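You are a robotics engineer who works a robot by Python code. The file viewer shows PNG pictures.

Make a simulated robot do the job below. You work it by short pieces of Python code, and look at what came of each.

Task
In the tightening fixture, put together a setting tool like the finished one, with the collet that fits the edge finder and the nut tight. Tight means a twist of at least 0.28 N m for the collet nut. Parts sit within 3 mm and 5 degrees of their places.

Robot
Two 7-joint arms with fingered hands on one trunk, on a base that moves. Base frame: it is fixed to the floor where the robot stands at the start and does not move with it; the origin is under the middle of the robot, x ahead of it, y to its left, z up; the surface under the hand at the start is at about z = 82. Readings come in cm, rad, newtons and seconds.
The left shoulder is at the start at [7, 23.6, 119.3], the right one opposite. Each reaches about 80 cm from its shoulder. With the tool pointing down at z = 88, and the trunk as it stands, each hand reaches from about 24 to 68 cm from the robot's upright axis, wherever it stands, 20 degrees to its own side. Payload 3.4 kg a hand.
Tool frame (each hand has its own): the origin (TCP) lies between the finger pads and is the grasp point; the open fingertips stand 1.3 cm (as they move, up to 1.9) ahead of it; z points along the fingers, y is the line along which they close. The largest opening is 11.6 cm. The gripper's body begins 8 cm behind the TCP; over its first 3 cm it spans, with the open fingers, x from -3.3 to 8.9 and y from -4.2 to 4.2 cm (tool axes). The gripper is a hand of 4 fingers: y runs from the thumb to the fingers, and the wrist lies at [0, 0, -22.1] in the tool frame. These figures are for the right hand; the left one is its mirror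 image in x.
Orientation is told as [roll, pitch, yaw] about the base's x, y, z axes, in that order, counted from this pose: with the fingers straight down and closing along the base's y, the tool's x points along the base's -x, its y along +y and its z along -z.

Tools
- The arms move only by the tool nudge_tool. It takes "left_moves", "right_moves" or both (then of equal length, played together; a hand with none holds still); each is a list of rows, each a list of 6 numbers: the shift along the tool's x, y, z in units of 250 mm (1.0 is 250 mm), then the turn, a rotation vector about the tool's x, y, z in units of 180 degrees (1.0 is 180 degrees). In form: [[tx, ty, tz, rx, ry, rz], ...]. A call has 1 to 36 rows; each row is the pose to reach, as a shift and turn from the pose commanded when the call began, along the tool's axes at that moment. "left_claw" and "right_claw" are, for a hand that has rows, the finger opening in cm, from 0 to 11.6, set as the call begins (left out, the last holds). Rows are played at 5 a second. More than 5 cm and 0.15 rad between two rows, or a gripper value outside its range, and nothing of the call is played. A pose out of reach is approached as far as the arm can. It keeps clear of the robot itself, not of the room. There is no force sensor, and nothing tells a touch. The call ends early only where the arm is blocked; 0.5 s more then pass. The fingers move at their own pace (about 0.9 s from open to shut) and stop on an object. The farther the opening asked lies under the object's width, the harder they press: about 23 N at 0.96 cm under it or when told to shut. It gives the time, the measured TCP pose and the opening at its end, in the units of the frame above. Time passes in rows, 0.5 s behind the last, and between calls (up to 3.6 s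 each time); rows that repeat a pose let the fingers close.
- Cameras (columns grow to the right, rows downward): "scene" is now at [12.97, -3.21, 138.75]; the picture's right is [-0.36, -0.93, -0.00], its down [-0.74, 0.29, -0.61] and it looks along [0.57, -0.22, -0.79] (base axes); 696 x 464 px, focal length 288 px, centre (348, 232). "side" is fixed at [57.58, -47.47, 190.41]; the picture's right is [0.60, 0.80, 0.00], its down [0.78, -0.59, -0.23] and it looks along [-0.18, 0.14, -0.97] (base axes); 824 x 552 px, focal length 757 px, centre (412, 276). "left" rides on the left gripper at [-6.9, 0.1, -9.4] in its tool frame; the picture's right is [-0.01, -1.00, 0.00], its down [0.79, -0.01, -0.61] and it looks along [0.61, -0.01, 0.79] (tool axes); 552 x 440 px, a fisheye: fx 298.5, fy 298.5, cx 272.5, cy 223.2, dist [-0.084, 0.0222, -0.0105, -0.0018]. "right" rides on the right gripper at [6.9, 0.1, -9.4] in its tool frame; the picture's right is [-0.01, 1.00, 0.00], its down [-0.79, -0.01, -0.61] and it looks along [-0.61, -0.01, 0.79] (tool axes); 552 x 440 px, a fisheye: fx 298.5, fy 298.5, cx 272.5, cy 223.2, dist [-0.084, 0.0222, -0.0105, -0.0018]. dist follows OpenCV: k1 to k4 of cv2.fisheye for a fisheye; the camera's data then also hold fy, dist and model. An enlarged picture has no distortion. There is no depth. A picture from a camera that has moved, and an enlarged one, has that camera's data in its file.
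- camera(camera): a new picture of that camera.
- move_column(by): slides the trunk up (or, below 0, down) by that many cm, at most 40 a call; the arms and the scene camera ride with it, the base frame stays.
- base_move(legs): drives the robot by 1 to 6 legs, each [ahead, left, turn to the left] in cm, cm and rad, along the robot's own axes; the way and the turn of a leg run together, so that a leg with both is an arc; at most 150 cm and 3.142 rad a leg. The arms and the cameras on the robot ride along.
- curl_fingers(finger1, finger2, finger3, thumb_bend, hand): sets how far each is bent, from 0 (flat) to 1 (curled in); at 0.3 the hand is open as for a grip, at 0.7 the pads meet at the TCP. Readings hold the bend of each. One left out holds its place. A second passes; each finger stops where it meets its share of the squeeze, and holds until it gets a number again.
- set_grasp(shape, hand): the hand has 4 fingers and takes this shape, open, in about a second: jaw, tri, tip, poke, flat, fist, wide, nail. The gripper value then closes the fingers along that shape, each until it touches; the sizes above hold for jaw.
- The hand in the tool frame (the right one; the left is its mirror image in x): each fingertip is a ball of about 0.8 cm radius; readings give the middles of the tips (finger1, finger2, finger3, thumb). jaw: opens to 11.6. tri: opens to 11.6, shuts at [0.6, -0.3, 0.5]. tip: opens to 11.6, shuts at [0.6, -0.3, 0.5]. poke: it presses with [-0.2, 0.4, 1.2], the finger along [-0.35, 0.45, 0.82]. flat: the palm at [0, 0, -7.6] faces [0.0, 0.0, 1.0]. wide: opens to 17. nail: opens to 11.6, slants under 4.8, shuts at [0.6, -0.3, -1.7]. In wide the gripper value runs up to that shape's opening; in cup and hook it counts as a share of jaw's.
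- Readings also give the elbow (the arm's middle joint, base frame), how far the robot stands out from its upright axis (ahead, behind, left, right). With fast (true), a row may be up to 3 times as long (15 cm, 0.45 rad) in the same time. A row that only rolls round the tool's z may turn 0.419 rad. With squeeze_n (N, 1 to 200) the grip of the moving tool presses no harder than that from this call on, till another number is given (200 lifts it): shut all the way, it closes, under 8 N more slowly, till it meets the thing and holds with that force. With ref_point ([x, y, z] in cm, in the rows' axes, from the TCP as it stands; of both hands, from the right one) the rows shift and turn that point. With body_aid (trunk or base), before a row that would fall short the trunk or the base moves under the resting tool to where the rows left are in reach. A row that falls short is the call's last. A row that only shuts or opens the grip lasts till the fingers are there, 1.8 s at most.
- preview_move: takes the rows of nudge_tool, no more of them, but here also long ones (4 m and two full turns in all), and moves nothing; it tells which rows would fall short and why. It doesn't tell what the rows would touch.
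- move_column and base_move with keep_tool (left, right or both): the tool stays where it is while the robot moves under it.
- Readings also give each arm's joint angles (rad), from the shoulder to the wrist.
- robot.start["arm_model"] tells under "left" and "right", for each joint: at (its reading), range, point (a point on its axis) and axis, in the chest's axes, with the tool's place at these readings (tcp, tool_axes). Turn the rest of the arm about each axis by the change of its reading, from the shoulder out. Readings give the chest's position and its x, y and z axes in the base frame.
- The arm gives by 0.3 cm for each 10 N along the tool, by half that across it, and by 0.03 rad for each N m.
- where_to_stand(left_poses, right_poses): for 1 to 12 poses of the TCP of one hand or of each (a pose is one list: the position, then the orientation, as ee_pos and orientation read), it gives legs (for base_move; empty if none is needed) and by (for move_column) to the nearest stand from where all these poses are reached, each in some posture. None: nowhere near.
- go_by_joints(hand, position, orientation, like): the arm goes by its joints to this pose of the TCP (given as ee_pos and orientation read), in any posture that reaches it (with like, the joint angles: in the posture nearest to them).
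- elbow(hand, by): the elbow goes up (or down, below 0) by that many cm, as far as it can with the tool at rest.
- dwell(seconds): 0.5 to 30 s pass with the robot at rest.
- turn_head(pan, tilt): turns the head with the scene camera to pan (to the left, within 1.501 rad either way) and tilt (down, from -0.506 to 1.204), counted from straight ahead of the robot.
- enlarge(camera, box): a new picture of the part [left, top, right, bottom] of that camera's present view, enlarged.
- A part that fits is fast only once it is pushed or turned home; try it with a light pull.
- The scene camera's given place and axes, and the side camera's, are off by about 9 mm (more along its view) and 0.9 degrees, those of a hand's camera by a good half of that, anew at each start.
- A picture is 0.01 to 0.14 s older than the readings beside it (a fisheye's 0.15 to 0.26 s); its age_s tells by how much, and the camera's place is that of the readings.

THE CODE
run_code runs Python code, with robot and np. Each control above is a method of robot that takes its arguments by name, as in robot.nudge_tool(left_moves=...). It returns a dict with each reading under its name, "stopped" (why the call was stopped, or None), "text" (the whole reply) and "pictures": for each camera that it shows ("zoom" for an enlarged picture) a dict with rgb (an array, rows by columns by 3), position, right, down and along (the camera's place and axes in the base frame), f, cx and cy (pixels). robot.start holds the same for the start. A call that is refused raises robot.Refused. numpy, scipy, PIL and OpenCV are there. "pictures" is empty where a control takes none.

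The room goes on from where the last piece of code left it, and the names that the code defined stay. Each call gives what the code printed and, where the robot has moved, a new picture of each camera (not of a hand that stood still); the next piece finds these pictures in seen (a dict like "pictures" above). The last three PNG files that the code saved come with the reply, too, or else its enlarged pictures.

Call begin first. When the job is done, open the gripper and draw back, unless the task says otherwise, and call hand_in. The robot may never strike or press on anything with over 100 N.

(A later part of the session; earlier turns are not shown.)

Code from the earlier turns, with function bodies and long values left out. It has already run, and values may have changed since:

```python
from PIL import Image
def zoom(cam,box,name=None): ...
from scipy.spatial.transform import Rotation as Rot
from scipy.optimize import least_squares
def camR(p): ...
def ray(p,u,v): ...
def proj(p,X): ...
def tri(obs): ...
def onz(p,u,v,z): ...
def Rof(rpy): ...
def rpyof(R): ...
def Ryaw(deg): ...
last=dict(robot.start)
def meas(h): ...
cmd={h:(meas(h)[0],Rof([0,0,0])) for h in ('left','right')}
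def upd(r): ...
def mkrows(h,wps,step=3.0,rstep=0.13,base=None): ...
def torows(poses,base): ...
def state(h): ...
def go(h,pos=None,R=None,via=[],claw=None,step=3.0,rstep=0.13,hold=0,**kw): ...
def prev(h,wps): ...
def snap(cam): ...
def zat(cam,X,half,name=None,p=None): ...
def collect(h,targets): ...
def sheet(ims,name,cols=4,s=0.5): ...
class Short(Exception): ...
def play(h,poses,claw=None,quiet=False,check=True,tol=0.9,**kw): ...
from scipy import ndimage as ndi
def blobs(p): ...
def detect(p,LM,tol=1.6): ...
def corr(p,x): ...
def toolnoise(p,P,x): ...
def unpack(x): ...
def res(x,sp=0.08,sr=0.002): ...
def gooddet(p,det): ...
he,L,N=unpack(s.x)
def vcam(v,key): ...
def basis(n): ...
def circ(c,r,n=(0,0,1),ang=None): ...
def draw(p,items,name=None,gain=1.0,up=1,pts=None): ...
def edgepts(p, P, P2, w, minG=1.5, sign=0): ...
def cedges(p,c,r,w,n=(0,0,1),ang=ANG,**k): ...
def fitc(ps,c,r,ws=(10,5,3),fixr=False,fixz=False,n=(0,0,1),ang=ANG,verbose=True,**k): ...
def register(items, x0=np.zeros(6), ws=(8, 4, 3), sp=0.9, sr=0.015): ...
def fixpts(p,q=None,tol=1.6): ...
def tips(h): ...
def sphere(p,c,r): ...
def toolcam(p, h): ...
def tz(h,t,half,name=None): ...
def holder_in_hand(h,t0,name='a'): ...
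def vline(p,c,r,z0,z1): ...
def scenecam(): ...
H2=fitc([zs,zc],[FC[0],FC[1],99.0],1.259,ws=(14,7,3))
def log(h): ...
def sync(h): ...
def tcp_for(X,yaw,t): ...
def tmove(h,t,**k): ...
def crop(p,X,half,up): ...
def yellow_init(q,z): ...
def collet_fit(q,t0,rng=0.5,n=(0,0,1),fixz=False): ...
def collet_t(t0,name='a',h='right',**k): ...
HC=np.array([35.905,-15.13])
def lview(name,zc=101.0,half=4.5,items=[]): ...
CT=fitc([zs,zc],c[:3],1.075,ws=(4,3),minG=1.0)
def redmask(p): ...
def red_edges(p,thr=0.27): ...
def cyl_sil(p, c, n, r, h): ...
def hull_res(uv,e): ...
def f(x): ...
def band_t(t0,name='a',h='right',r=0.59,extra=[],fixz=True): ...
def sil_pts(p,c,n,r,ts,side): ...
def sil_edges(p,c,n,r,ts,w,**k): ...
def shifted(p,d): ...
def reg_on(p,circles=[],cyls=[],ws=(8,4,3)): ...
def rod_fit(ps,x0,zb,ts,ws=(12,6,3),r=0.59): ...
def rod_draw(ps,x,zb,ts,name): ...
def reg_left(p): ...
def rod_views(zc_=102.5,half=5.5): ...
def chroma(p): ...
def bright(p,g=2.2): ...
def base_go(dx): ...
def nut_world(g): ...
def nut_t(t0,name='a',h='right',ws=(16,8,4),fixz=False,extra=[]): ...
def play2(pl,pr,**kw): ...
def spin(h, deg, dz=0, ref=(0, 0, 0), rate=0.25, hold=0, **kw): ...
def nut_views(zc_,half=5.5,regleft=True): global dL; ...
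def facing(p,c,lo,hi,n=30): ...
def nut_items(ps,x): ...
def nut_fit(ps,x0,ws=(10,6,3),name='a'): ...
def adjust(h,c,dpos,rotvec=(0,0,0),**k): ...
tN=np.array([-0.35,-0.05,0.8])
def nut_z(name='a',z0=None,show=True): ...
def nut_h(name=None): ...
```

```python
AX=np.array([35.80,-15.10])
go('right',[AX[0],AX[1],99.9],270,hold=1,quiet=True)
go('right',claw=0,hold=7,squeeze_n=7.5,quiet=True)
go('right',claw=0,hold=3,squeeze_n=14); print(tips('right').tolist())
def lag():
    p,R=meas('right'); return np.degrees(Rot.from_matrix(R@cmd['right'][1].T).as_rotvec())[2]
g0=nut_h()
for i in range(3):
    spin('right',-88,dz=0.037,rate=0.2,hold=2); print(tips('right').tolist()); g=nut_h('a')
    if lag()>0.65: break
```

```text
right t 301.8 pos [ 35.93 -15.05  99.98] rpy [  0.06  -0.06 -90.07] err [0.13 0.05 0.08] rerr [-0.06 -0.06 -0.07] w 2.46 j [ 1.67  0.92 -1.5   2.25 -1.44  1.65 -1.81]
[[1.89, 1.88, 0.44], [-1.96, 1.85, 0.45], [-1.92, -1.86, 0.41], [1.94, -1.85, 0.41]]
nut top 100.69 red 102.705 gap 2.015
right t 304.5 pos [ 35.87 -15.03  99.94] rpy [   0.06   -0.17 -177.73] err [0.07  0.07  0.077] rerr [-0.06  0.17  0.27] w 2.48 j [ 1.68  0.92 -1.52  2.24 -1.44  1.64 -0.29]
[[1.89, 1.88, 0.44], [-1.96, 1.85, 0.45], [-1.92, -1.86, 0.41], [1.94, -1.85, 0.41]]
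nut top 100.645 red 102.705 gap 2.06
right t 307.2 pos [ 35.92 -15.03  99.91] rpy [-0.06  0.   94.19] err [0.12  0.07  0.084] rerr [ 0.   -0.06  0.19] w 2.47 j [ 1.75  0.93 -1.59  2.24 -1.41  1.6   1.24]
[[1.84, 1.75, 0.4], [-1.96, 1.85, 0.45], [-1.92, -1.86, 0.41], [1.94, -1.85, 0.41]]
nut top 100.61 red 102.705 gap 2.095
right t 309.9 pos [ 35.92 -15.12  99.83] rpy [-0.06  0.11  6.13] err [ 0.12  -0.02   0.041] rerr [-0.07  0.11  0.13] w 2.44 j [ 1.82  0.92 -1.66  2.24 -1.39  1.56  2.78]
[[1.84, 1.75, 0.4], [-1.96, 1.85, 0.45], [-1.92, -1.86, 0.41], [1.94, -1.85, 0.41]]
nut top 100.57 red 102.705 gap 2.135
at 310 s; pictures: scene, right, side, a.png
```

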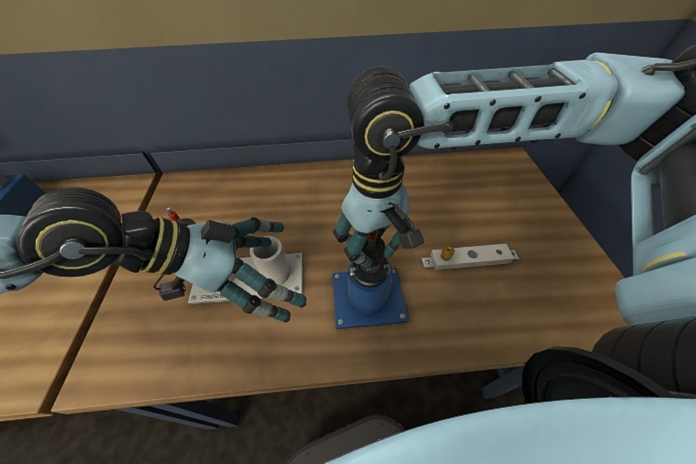

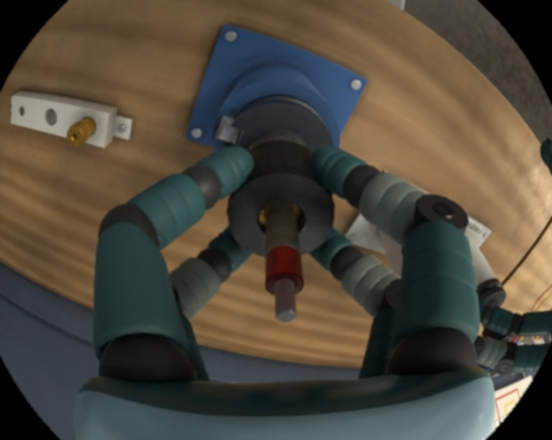

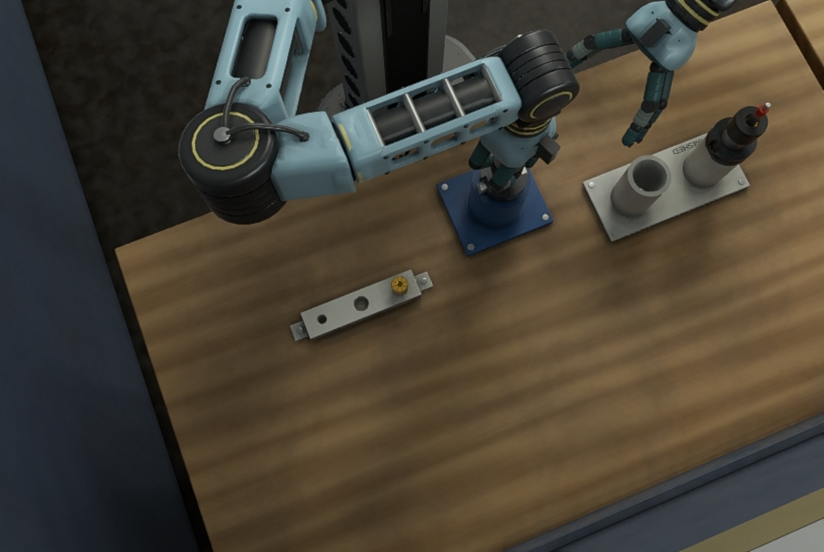

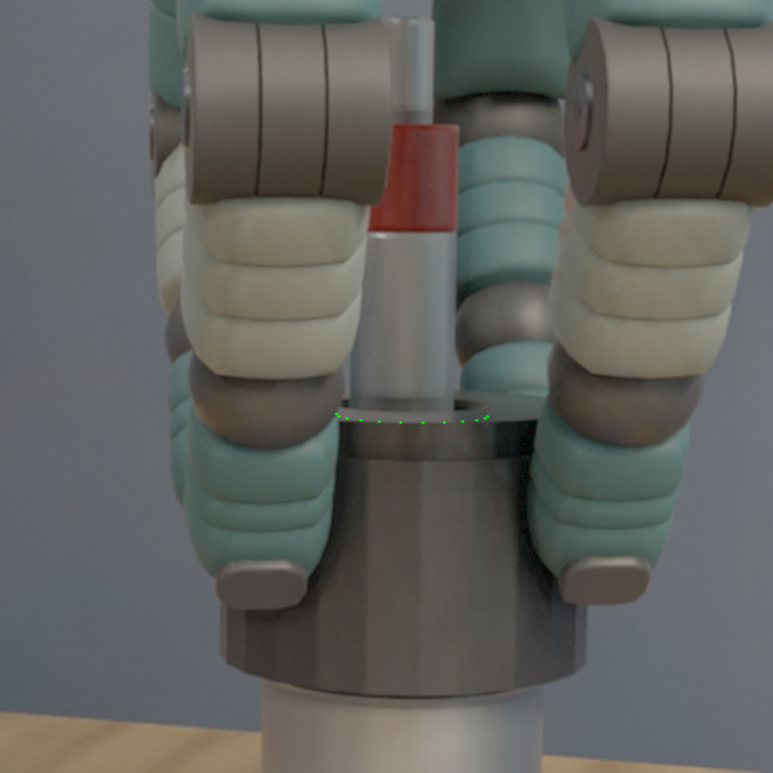

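```python
def regrip(to=270,sq=14):
    go('right',claw=5.4,hold=4,quiet=True)
    y=np.degrees(rpyof(cmd['right'][1])[2])%360
    spin('right',to-y,rate=0.35,hold=2,quiet=True)
    print('free lag',round(lag(),2))
    go('right',claw=0,hold=7,squeeze_n=7.5,quiet=True)
    go('right',claw=0,hold=3,squeeze_n=sq); print(tips('right').tolist())
regrip(); g=nut_h()
for i in range(4):
    g0=g; spin('right',-66,dz=0.028,rate=0.2,hold=2); g=nut_h('a')
    if lag()>0.6 or g-g0<0.012: break
print(tips('right').tolist())
```

```text
free lag 0.1
right t 320.1 pos [ 35.88 -15.11  99.7 ] rpy [  0.11   0.06 -89.9 ] err [ 0.08  -0.01  -0.089] rerr [ 0.06 -0.11  0.1 ] w 2.21 j [ 1.64  0.92 -1.48  2.24 -1.46  1.65 -1.82]
[[1.98, 1.86, 0.45], [-1.96, 1.89, 0.47], [-1.95, -1.87, 0.44], [1.91, -1.67, 0.38]]
nut top 100.565 red 102.7 gap 2.135
right t 322.0 pos [ 35.91 -15.13  99.67] rpy [   0.17    0.17 -155.9 ] err [ 0.11  -0.03  -0.091] rerr [-0.09 -0.23  0.1 ] w 2.23 j [ 1.64  0.93 -1.5   2.25 -1.47  1.64 -0.67]
nut top 100.95 red 102.99 gap 2.04
[[1.98, 1.86, 0.45], [-1.92, 1.76, 0.4], [-1.95, -1.87, 0.44], [1.91, -1.67, 0.38]]
at 322 s; pictures: scene, right, side, a.png
```

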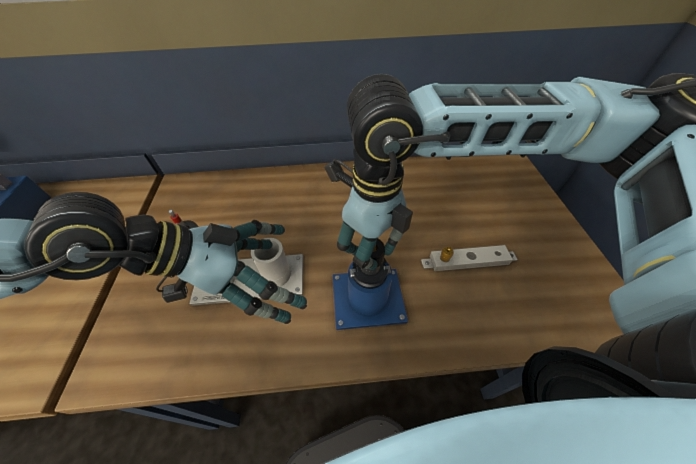

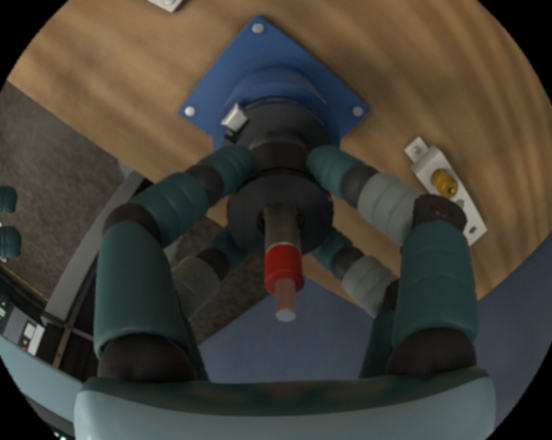

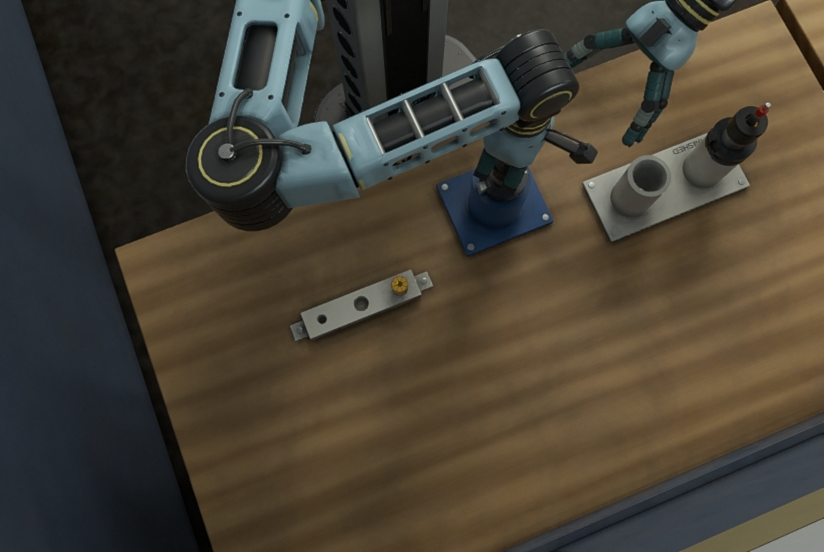

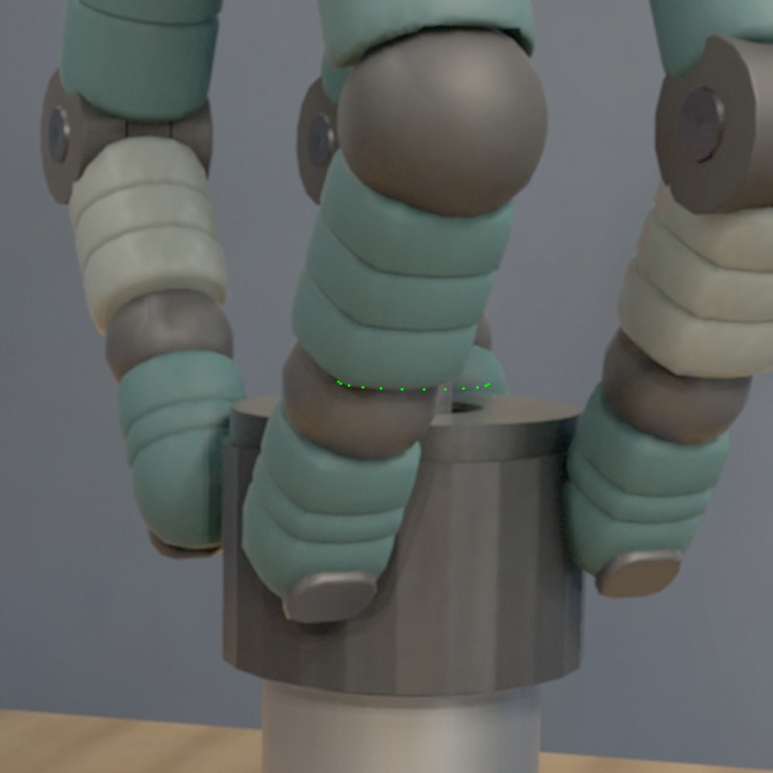

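```python
for d in(-24,-90,-84):
    spin('right',d,dz=abs(d)/360*0.15,rate=0.2,hold=2); g=nut_h('a')
    if lag()>0.6: break
print(tips('right').tolist())
```

```text
right t 323.7 pos [ 35.91 -15.12  99.65] rpy [  -0.06    0.   -179.85] err [ 0.11  -0.02  -0.101] rerr [0.06 0.   0.15] w 2.26 j [ 1.64  0.93 -1.5   2.25 -1.46  1.64 -0.25]
nut top 100.525 red 102.7 gap 2.175
right t 326.4 pos [ 35.95 -15.02  99.62] rpy [ 0.06  0.06 90.53] err [ 0.15   0.08  -0.093] rerr [-0.06  0.06  0.53] w 2.17 j [ 1.73  0.93 -1.57  2.24 -1.42  1.61  1.31]
nut top 100.49 red 102.7 gap 2.21
right t 329.1 pos [ 35.91 -15.02  99.6 ] rpy [-0.11  0.06  6.3 ] err [ 0.11   0.08  -0.078] rerr [-0.12  0.04  0.3 ] w 2.14 j [ 1.75  0.92 -1.61  2.24 -1.42  1.59  2.78]
nut top 100.455 red 102.71 gap 2.255
[[1.98, 1.86, 0.45], [-1.93, 2.01, 0.41], [-1.87, -1.78, 0.37], [1.91, -1.67, 0.38]]
at 329 s; pictures: scene, right, side, a.png
```

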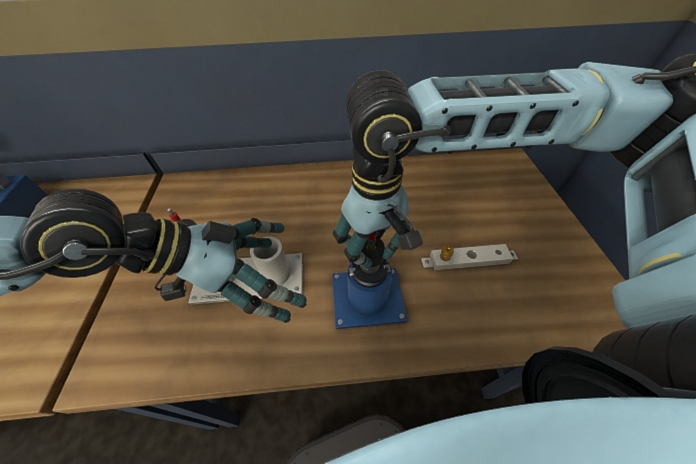

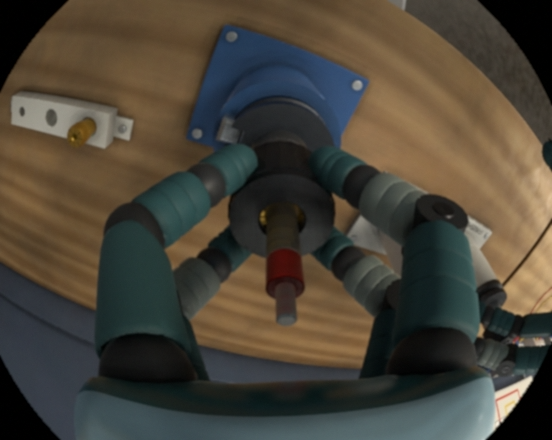

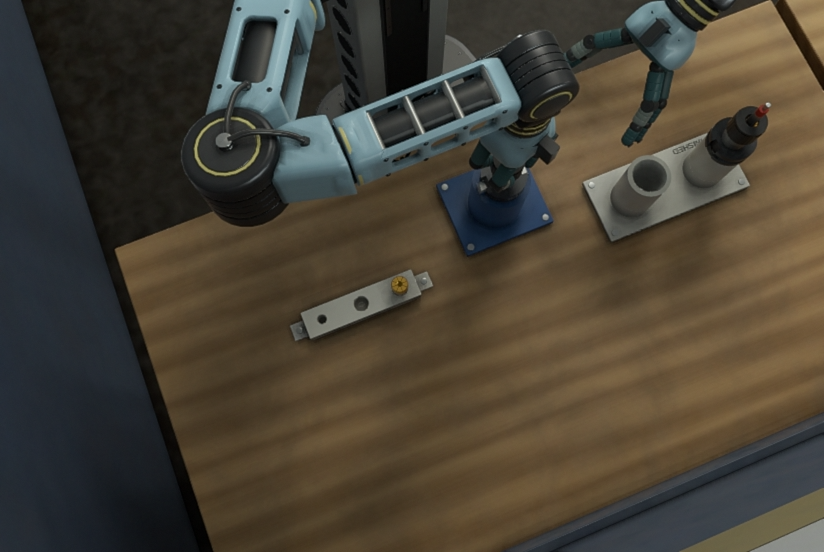

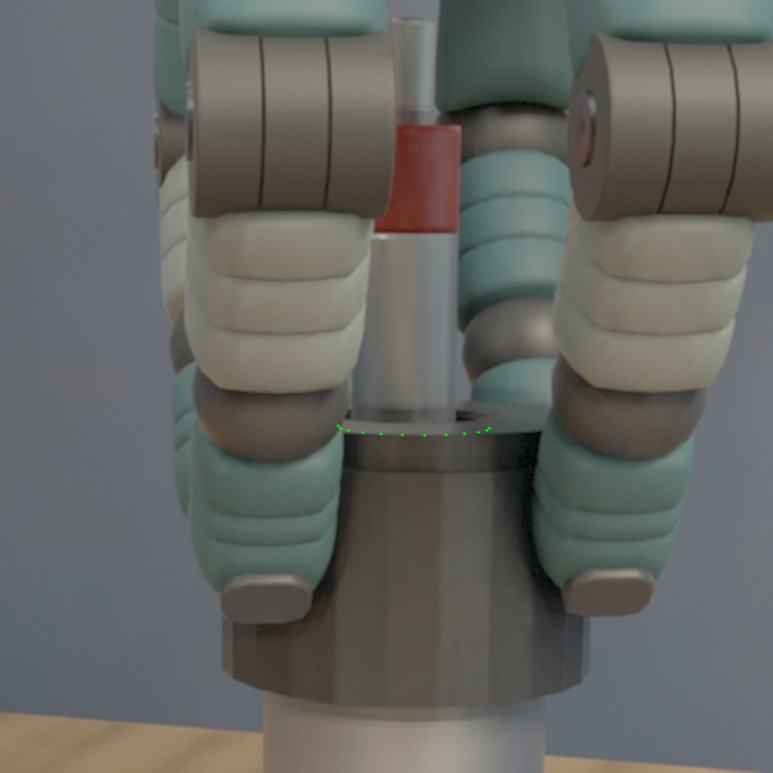

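```python
regrip(); g=nut_h()
rec=[]
for i in range(17):
    spin('right',-15,dz=0.005,rate=0.14,hold=2,quiet=True); l=lag(); y=270-15*(i+1)
    print(y,'lag',round(l,2),'err',meas('right')[0]-cmd['right'][0],'w',last['right_width'],'tipx',tips('right')[:,0])
    if y%90==0: nut_h('a')
    if l>0.85: break
q=bright(tz('right',[0,0,0],3.2),2.0); draw(q,[],'b',up=1.5)
```

```text
free lag 0.27
right t 338.8 pos [ 35.99 -15.06  99.6 ] rpy [  0.06   0.   -89.73] err [ 0.19   0.04  -0.078] rerr [ 0.   -0.06  0.27] w 2.38 j [ 1.62  0.93 -1.48  2.25 -1.47  1.66 -1.82]
[[1.92, 1.93, 0.37], [-1.92, 1.61, 0.43], [-1.88, -1.83, 0.42], [1.88, -1.96, 0.39]]
nut top 100.455 red 102.705 gap 2.25
255 lag 0.49 err [ 0.17   0.04  -0.083] w 2.39 tipx [ 1.92 -1.92 -1.88  1.88]
240 lag 0.48 err [ 0.14   0.04  -0.088] w 2.38 tipx [ 1.9  -1.92 -1.88  1.88]
225 lag 0.18 err [ 0.11   0.04  -0.084] w 2.39 tipx [ 1.84 -1.92 -1.88  1.88]
210 lag 0.34 err [ 0.06  -0.09   0.051] w 2.34 tipx [ 1.84 -1.89 -1.88  1.88]
195 lag 0.1 err [ 0.06  -0.08   0.036] w 2.34 tipx [ 1.94 -1.89 -1.88  1.88]
180 lag 0.32 err [ 0.04  -0.07   0.031] w 2.34 tipx [ 1.94 -1.89 -1.88  1.88]
nut top 100.415 red 102.71 gap 2.295
165 lag 0.24 err [ 0.03  -0.05   0.026] w 2.34 tipx [ 1.94 -1.89 -1.88  1.88]
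150 lag 0.12 err [ 0.06   0.11  -0.089] w 2.37 tipx [ 1.94 -1.92 -1.88  1.88]
135 lag 0.1 err [ 0.08   0.13  -0.094] w 2.42 tipx [ 1.94 -1.92 -1.88  1.88]
120 lag 0.09 err [ 0.09   0.15  -0.079] w 2.4 tipx [ 1.94 -1.92 -1.88  1.88]
105 lag 0.02 err [ 0.1    0.16  -0.074] w 2.38 tipx [ 1.94 -1.92 -1.88  1.88]
90 lag 0.01 err [0.19  0.09  0.001] w 2.38 tipx [ 1.94 -1.92 -1.88  1.88]
nut top 100.375 red 102.7 gap 2.325
75 lag 0.17 err [0.2   0.09  0.006] w 2.32 tipx [ 1.94 -1.92 -1.88  1.88]
60 lag 0.39 err [0.23  0.1   0.021] w 2.32 tipx [ 1.94 -1.92 -1.88  1.88]
45 lag 0.32 err [0.07  0.03  0.046] w 2.32 tipx [ 1.94 -1.92 -1.88  1.88]
30 lag 0.19 err [0.07  0.02  0.041] w 2.33 tipx [ 1.94 -1.92 -1.88  1.81]
15 lag 0.18 err [0.11  0.    0.046] w 2.33 tipx [ 1.94 -1.92 -1.88  1.81]
at 364 s; pictures: scene, right, side, a.png, b.png
```

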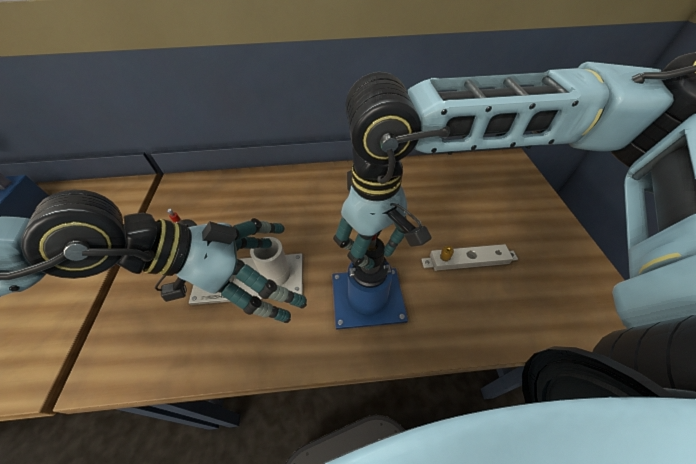

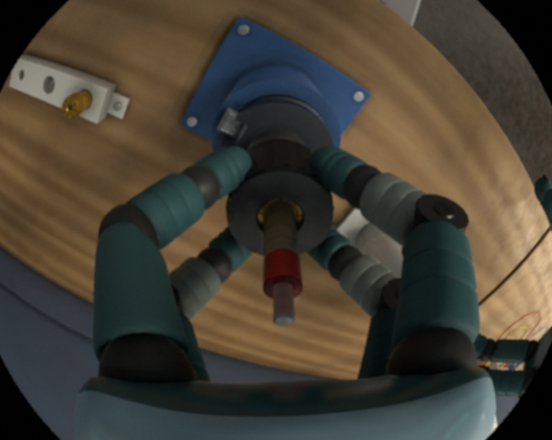

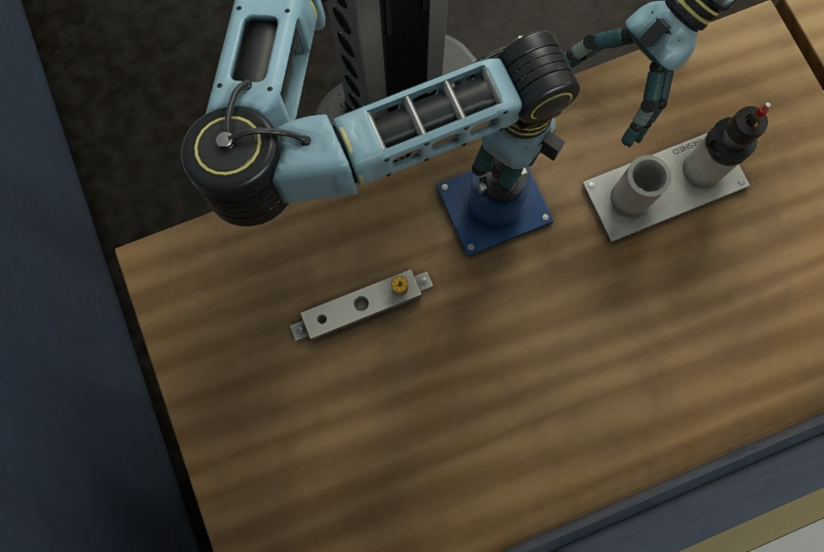

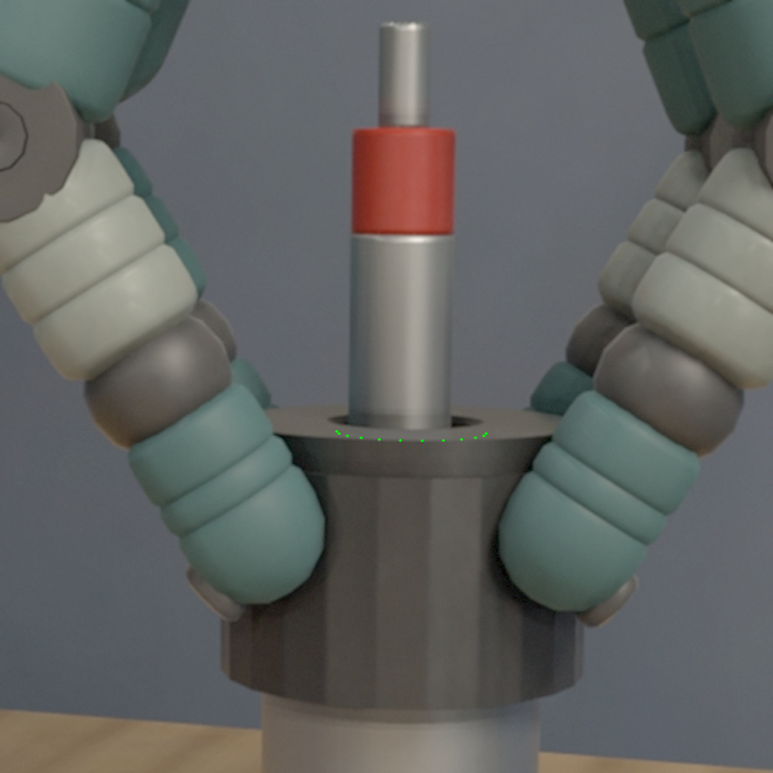

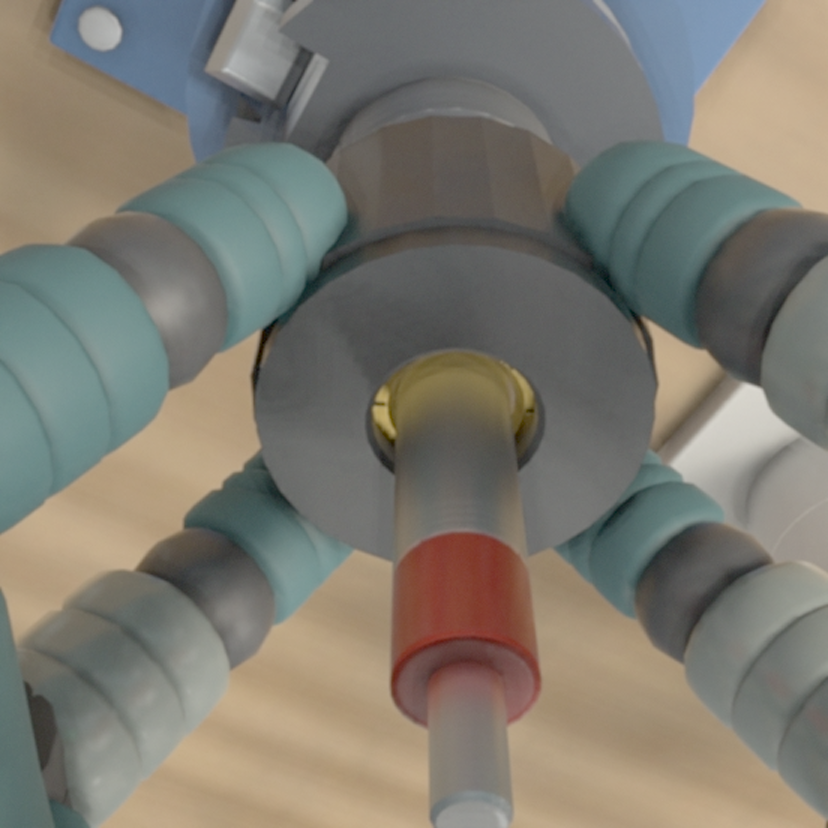

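```python
regrip(); g=nut_h()
def facets(name=None):
    # grey profile round the nut's side, in world angle, from the left camera
    pl=corr(zat('left',[CT[0],CT[1],98.6],2.6),he['left']); pl=bright(shifted(pl,dL*pl['f']),1.8)
    if name: Image.fromarray(draw(pl,[],None,gain=1.0,up=1.3)[::-1,::-1]).save(name+'.png')
    return pl
ims=[facets()['rgb'][::-1,::-1]]; ims2=[bright(tz('right',[1.5,0,0.5],2),2.0)['rgb']]
y=270
for i in range(9):
    spin('right',-10,dz=0.003,rate=0.1,hold=2,quiet=True); l=lag(); y-=10
    print(y,'lag',round(l,2),'err',meas('right')[0]-cmd['right'][0],'w',last['right_width'],'tipx',tips('right')[:,0])
    ims.append(facets()['rgb'][::-1,::-1]); ims2.append(bright(tz('right',[1.5,0,0.5],2),2.0)['rgb'])
    if y%90==0: nut_h()
    if l>0.85: break
sheet(ims,'a',cols=5,s=0.6); sheet(ims2,'b',cols=5,s=0.6)
```

```text
free lag 0.22
right t 373.7 pos [ 36.05 -15.16  99.65] rpy [  0.    -0.06 -89.95] err [ 0.25  -0.06   0.056] rerr [-0.06 -0.    0.05] w 2.59 j [ 1.62  0.92 -1.47  2.24 -1.46  1.66 -1.82]
[[1.93, 1.84, 0.41], [-2.03, 1.55, 0.42], [-1.84, -1.9, 0.39], [1.93, -2.03, 0.43]]
nut top 100.35 red 102.71 gap 2.36
260 lag 0.25 err [ 0.21  -0.06   0.069] w 2.47 tipx [ 1.93 -2.03 -1.84  1.93]
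250 lag 0.28 err [ 0.21  -0.06   0.072] w 2.47 tipx [ 1.93 -2.03 -1.84  1.93]
240 lag 0.42 err [ 0.3   -0.14  -0.005] w 2.47 tipx [ 1.93 -2.03 -1.84  1.93]
230 lag 0.23 err [ 0.28  -0.15  -0.002] w 2.51 tipx [ 1.93 -2.03 -1.84  1.93]
220 lag 0.48 err [ 0.26  -0.16  -0.009] w 2.51 tipx [ 1.93 -2.03 -1.84  1.93]
210 lag 0.52 err [ 0.1   -0.11   0.094] w 2.51 tipx [ 1.93 -2.03 -1.84  1.93]
200 lag 0.6 err [ 0.08  -0.1    0.087] w 2.51 tipx [ 1.93 -2.03 -1.84  1.93]
190 lag 0.46 err [ 0.05 -0.09  0.09] w 2.51 tipx [ 1.93 -1.84 -1.89  1.85]
180 lag 0.61 err [ 0.05  -0.08   0.143] w 2.51 tipx [ 1.89 -1.84 -1.89  1.85]
nut top 100.32 red 102.72 gap 2.4
at 387 s; pictures: scene, right, side, a.png, b.png
```

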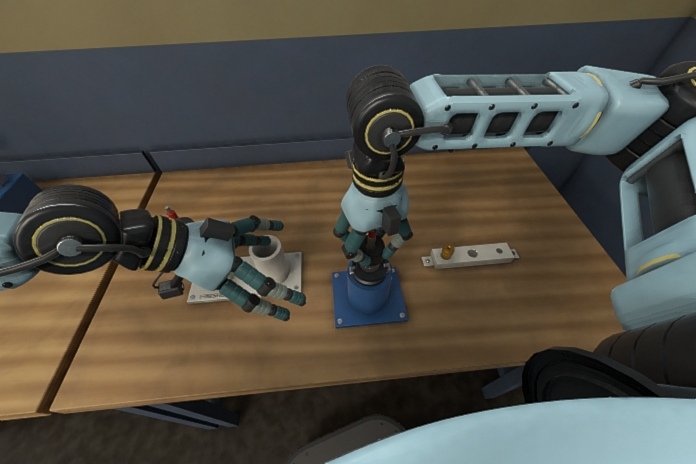

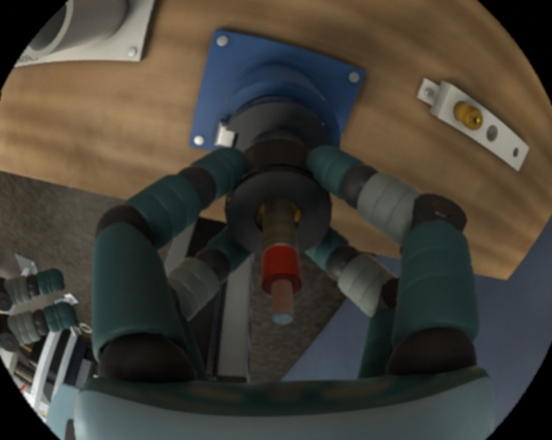

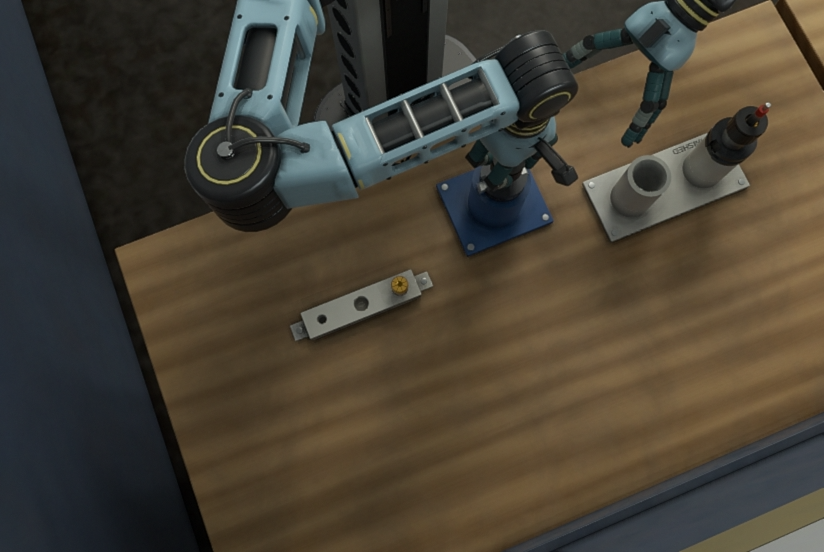

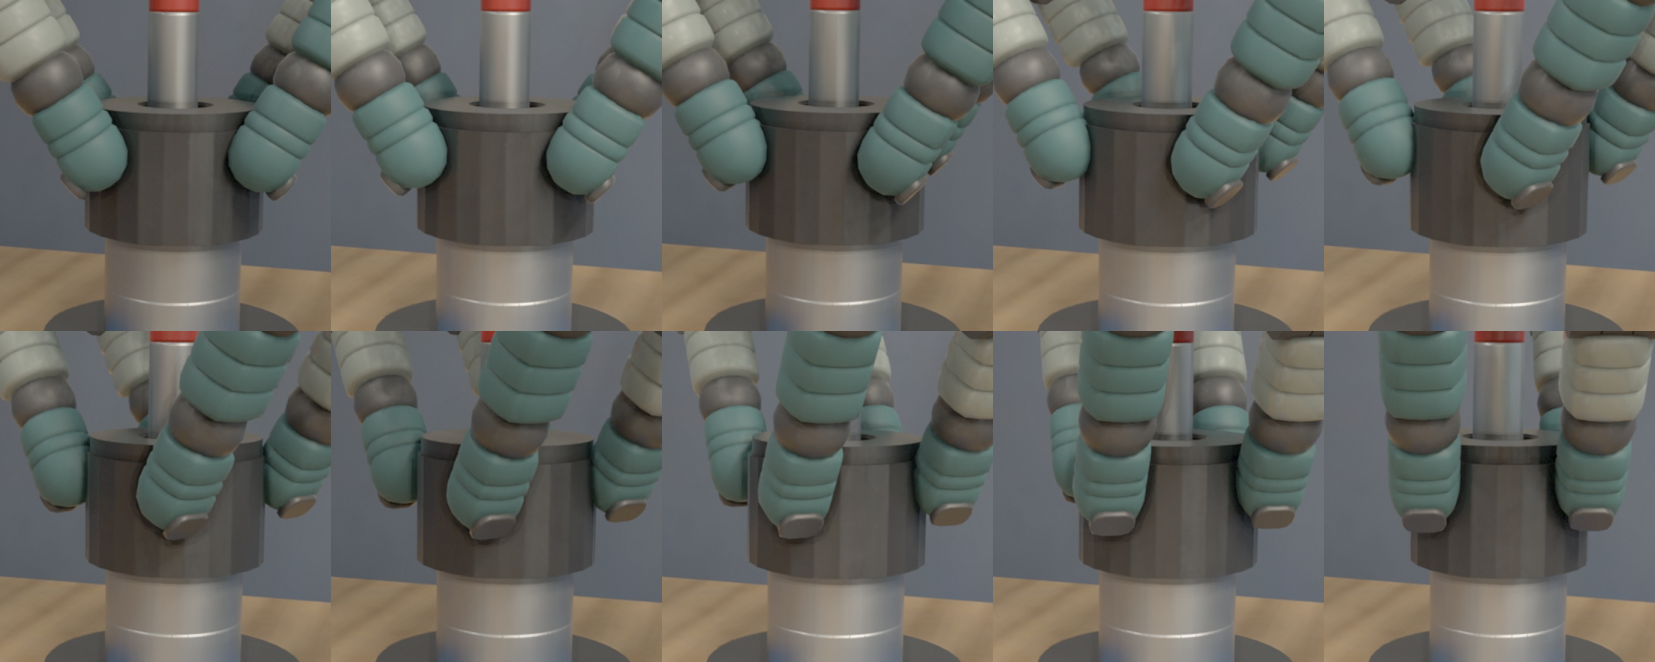

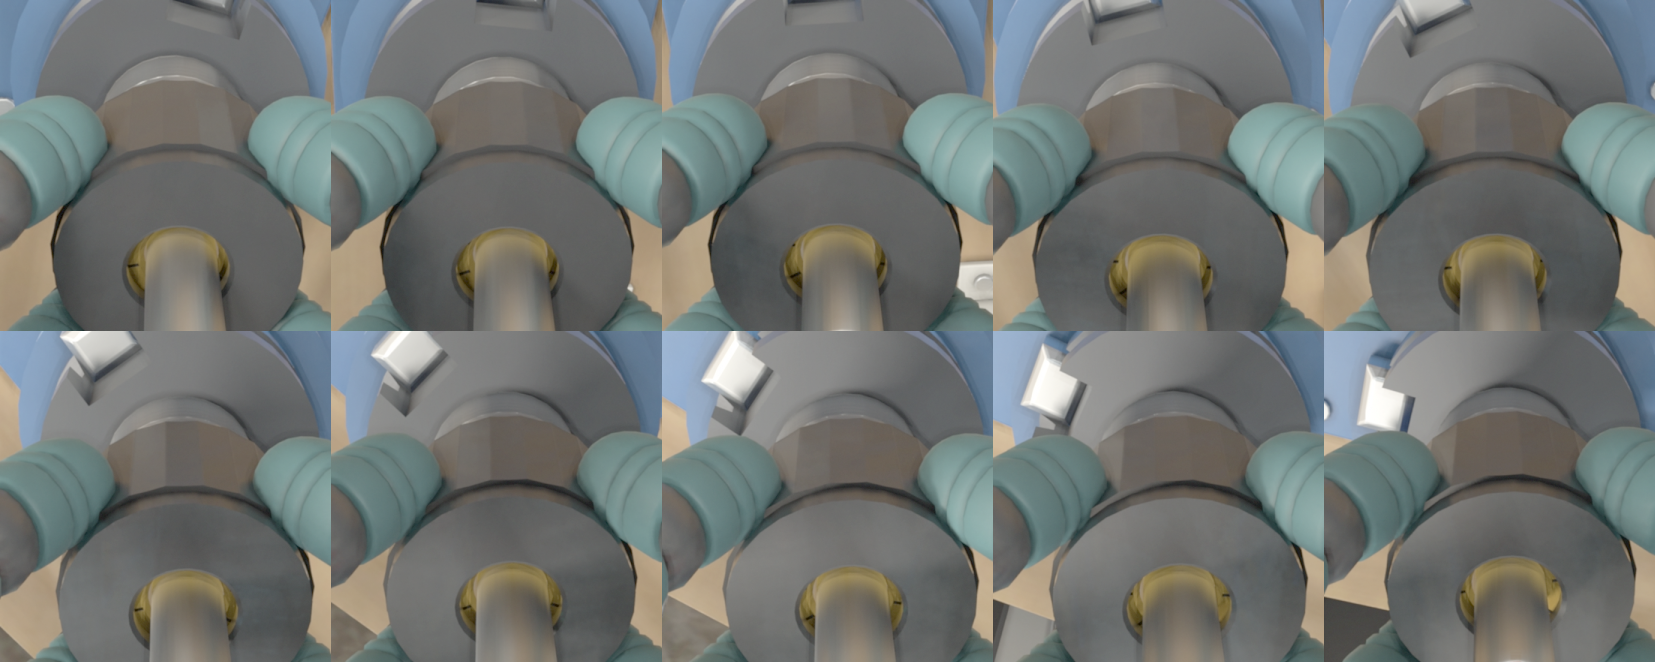

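```python
def phase():
    pl=facets(); g=pl['rgb'].astype(float).mean(2)
    # centre from the nut's outline
    S=sil_edges(pl,[HC[0],HC[1],97.7],[0,0,1],2.09,np.linspace(0,0.5,8),14)
    f=lambda d:np.concatenate([np.sum((proj(shifted(pl,[d[0],0]),sil_pts(pl,[HC[0],HC[1],97.7],[0,0,1],2.09,t,sd))-e)*nr,1) for sd,t,e,nr in S if len(t)])
    pl=shifted(pl,[least_squares(f,[0.],loss='soft_l1').x[0],0])
    an=facing(pl,H2[:3],-48,48,481); pr=0
    for z in np.linspace(97.7,98.25,12):
        uv=proj(pl,circ([HC[0],HC[1],z],2.09,ang=an))-0.5; pr=pr+ndi.map_coordinates(g,[uv[:,1],uv[:,0]],order=1)
    d=abs(ndi.gaussian_filter1d(pr,3,order=1)); d=np.sqrt(d); d-=ndi.uniform_filter1d(d,75); c=(d*np.hanning(len(d))*np.exp(24j*an)).sum()
    return np.degrees(np.angle(c))/24%15
ph=phase(); print(ph)
def step(d,n,limit):
    global ph
    for i in range(n):
        spin('right',-d,dz=d/360*0.15,rate=0.08,hold=3,quiet=True); l=lag(); p2=phase(); turned=(ph-p2+2)%15-2; ph=p2
        print(round(np.degrees(rpyof(cmd['right'][1])[2])%360),'lag',round(l,2),'nut turned',round(turned,1),'err',meas('right')[0]-cmd['right'][0],'w',last['right_width'],'j7',last['right_joint angles'][6])
        if l>limit or turned<d*0.4: break
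step(10,9,1.15)
nut_h('a')
```

```text
11.306176968561507
170 lag 0.86 nut turned 10.4 err [ 0.04  -0.07   0.128] w 2.51 j7 -0.093
160 lag 1.23 nut turned 8.5 err [ 0.03  -0.06   0.132] w 2.49 j7 0.079
nut top 100.315 red 102.845 gap 2.53
at 390 s; pictures: scene, right, side, a.png
```

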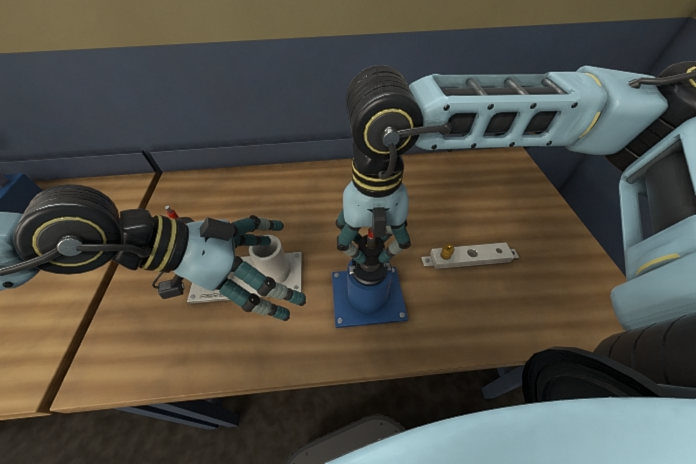

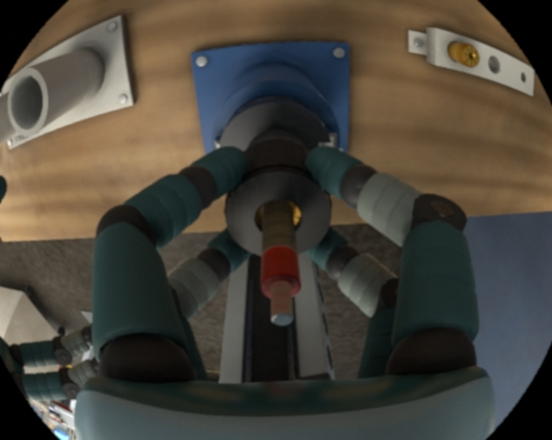

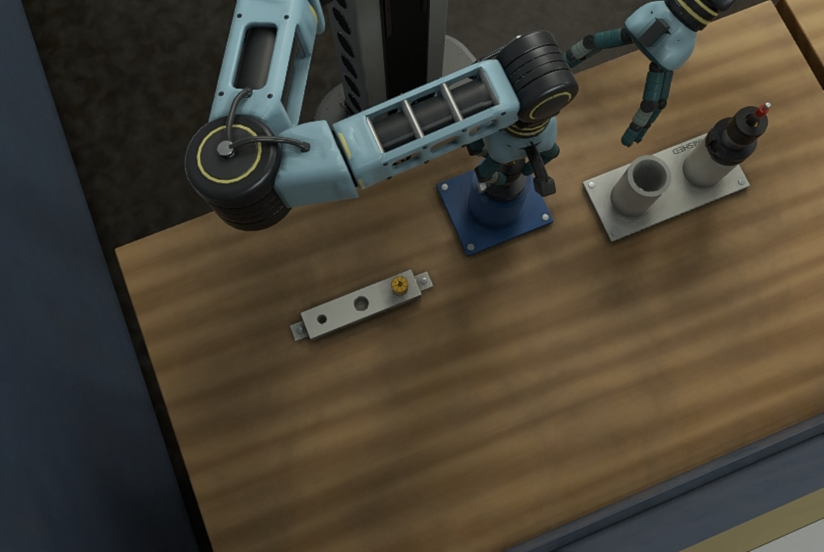

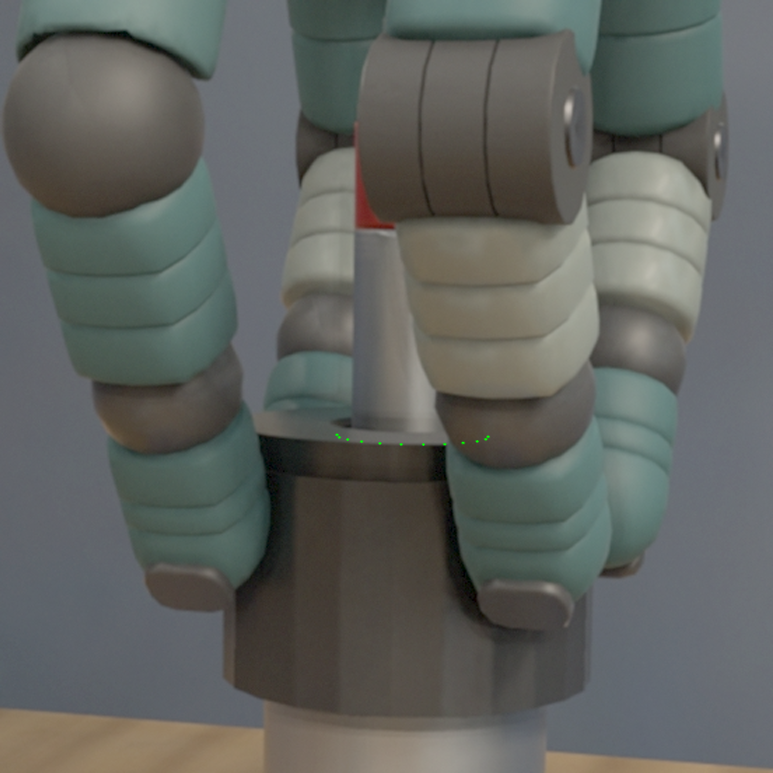

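```python
def bolt_yaw():
    P,R=meas('right'); pts={}
    for k in ('fl','fr'):
        z=zat('right',L[k],2.0); qw=corr(z,he['right']); d=detect(qw,{k:L[k]},tol=0.8)[k]
        pts[k]=onz(toolcam(z,'right'),d[0],d[1],P[2]-L[k][2])
    v=pts['fl']-pts['fr']; w=L['fl']-L['fr']
    # tool x = -base x, tool y = base y at yaw 0
    return (np.degrees(np.arctan2(w[1],w[0])-np.arctan2(v[1],-v[0])))%360, np.linalg.norm(v)
cy=np.degrees(rpyof(cmd['right'][1])[2])%360
y1=bolt_yaw(); p1=phase(); print('cmd',cy,'loaded',y1,p1)
go('right',claw=5.4,hold=7)
y2=bolt_yaw(); p2=phase(); print('free',y2,p2,'spring-back',y1[0]-y2[0],'->',np.radians(y1[0]-y2[0])/0.03,'N m')
nut_h('a')
```

```text
cmd 160.0 loaded (np.float64(161.1925870797063), np.float64(12.012680099628716)) 7.658947481845118
right t 393.0 pos [ 35.94 -15.13  99.63] rpy [  0.17  -0.11 160.43] err [ 0.14  -0.03   0.072] rerr [-0.12  0.17  0.43] w 5.42 j [ 1.7   0.92 -1.54  2.24 -1.42  1.63  0.09]
free (np.float64(160.5458383242086), np.float64(11.954943725124366)) 9.985545670456094 spring-back 0.646748755497697 -> 0.3762631738870197 N m
nut top 101.16 red 102.7 gap 1.54
at 393 s; pictures: scene, right, side, a.png
```

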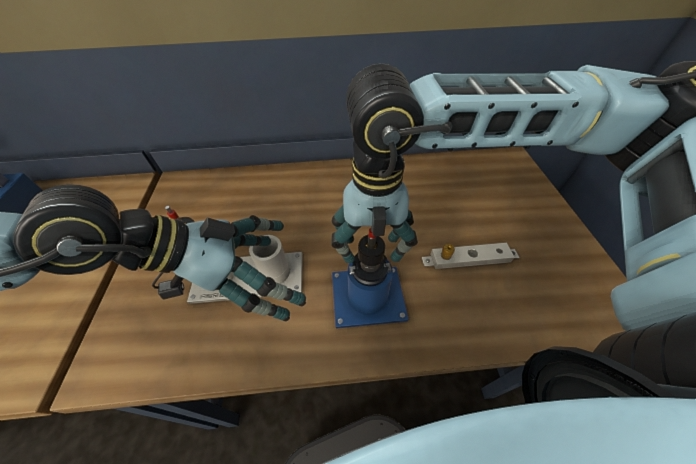

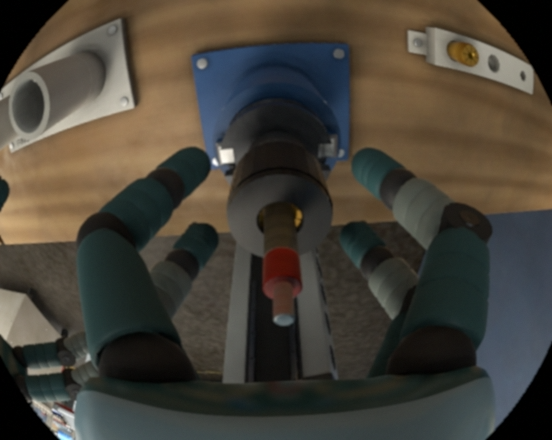

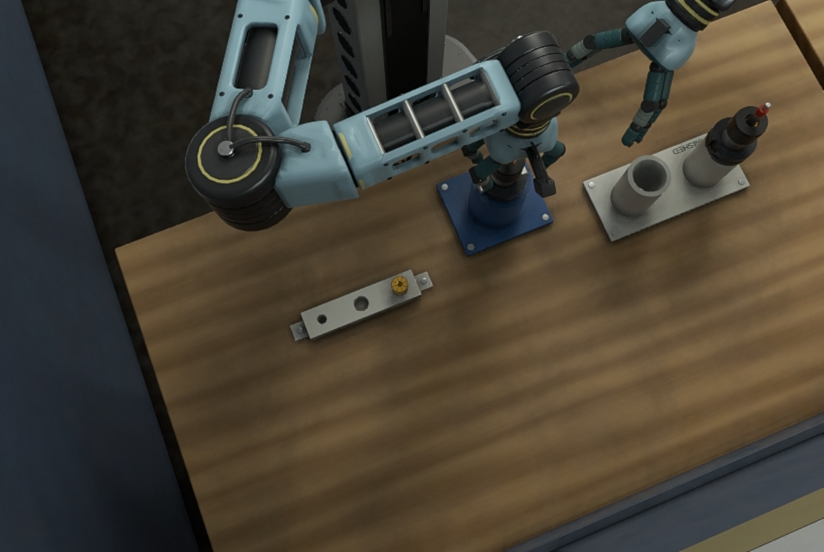

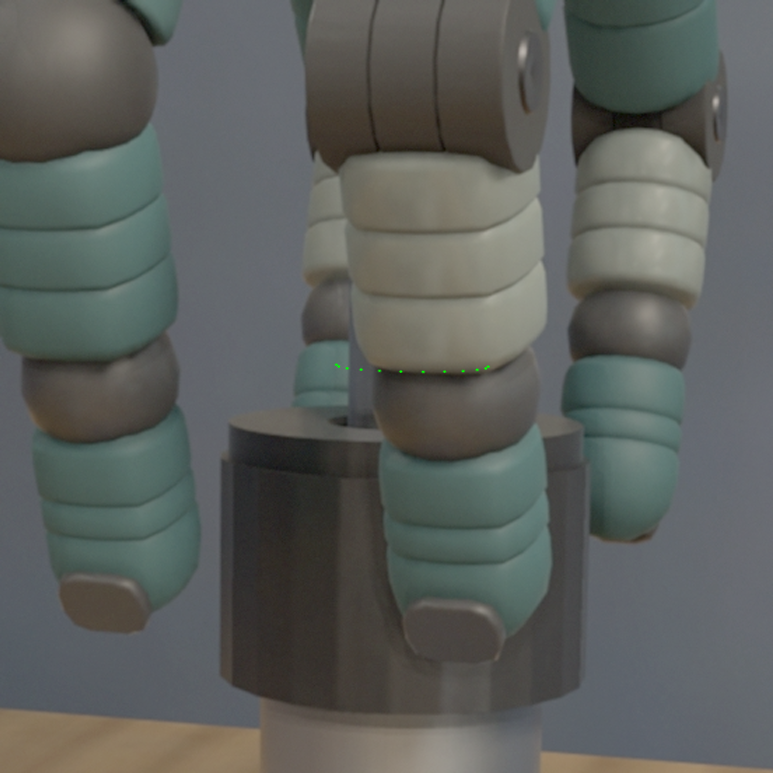

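```python
go('right',[35.79,-15.10,99.5],hold=0,quiet=True)
spin('right',120,rate=0.3,hold=1,quiet=True); spin('right',-3,hold=3,quiet=True)
print('free lag',lag()); g=nut_h(); ph=phase(); print('phase',ph)
go('right',claw=0,hold=7,squeeze_n=7.5,quiet=True)
go('right',claw=0,hold=3,squeeze_n=21); print(tips('right').tolist())
p_=phase(); print('phase',p_); ph=p_
step(5,6,1.45)
nut_h('a')
```

```text
free lag 0.4940775011614928
nut top 100.355 red 102.74 gap 2.385
phase 9.781195368119473
right t 400.2 pos [ 35.91 -15.16  99.61] rpy [  0.     0.   -82.39] err [ 0.12 -0.06  0.11] rerr [-0.   -0.    0.61] w 2.15 j [ 1.65  0.92 -1.49  2.24 -1.45  1.65 -1.95]
[[1.99, 1.71, 0.45], [-1.93, 1.72, 0.44], [-1.83, -1.77, 0.41], [1.91, -1.71, 0.46]]
phase 9.915295671955487
272 lag 1.03 nut turned 2.6 err [ 0.12  -0.06   0.112] w 2.2 j7 -1.871
267 lag 1.21 nut turned 6.8 err [ 0.13  -0.06   0.124] w 2.2 j7 -1.784
262 lag 1.28 nut turned 3.5 err [ 0.12  -0.06   0.106] w 2.2 j7 -1.698
257 lag 1.47 nut turned 3.5 err [ 0.13  -0.06   0.108] w 2.2 j7 -1.616
nut top 100.35 red 102.745 gap 2.395
at 405 s; pictures: scene, right, side, a.png
```

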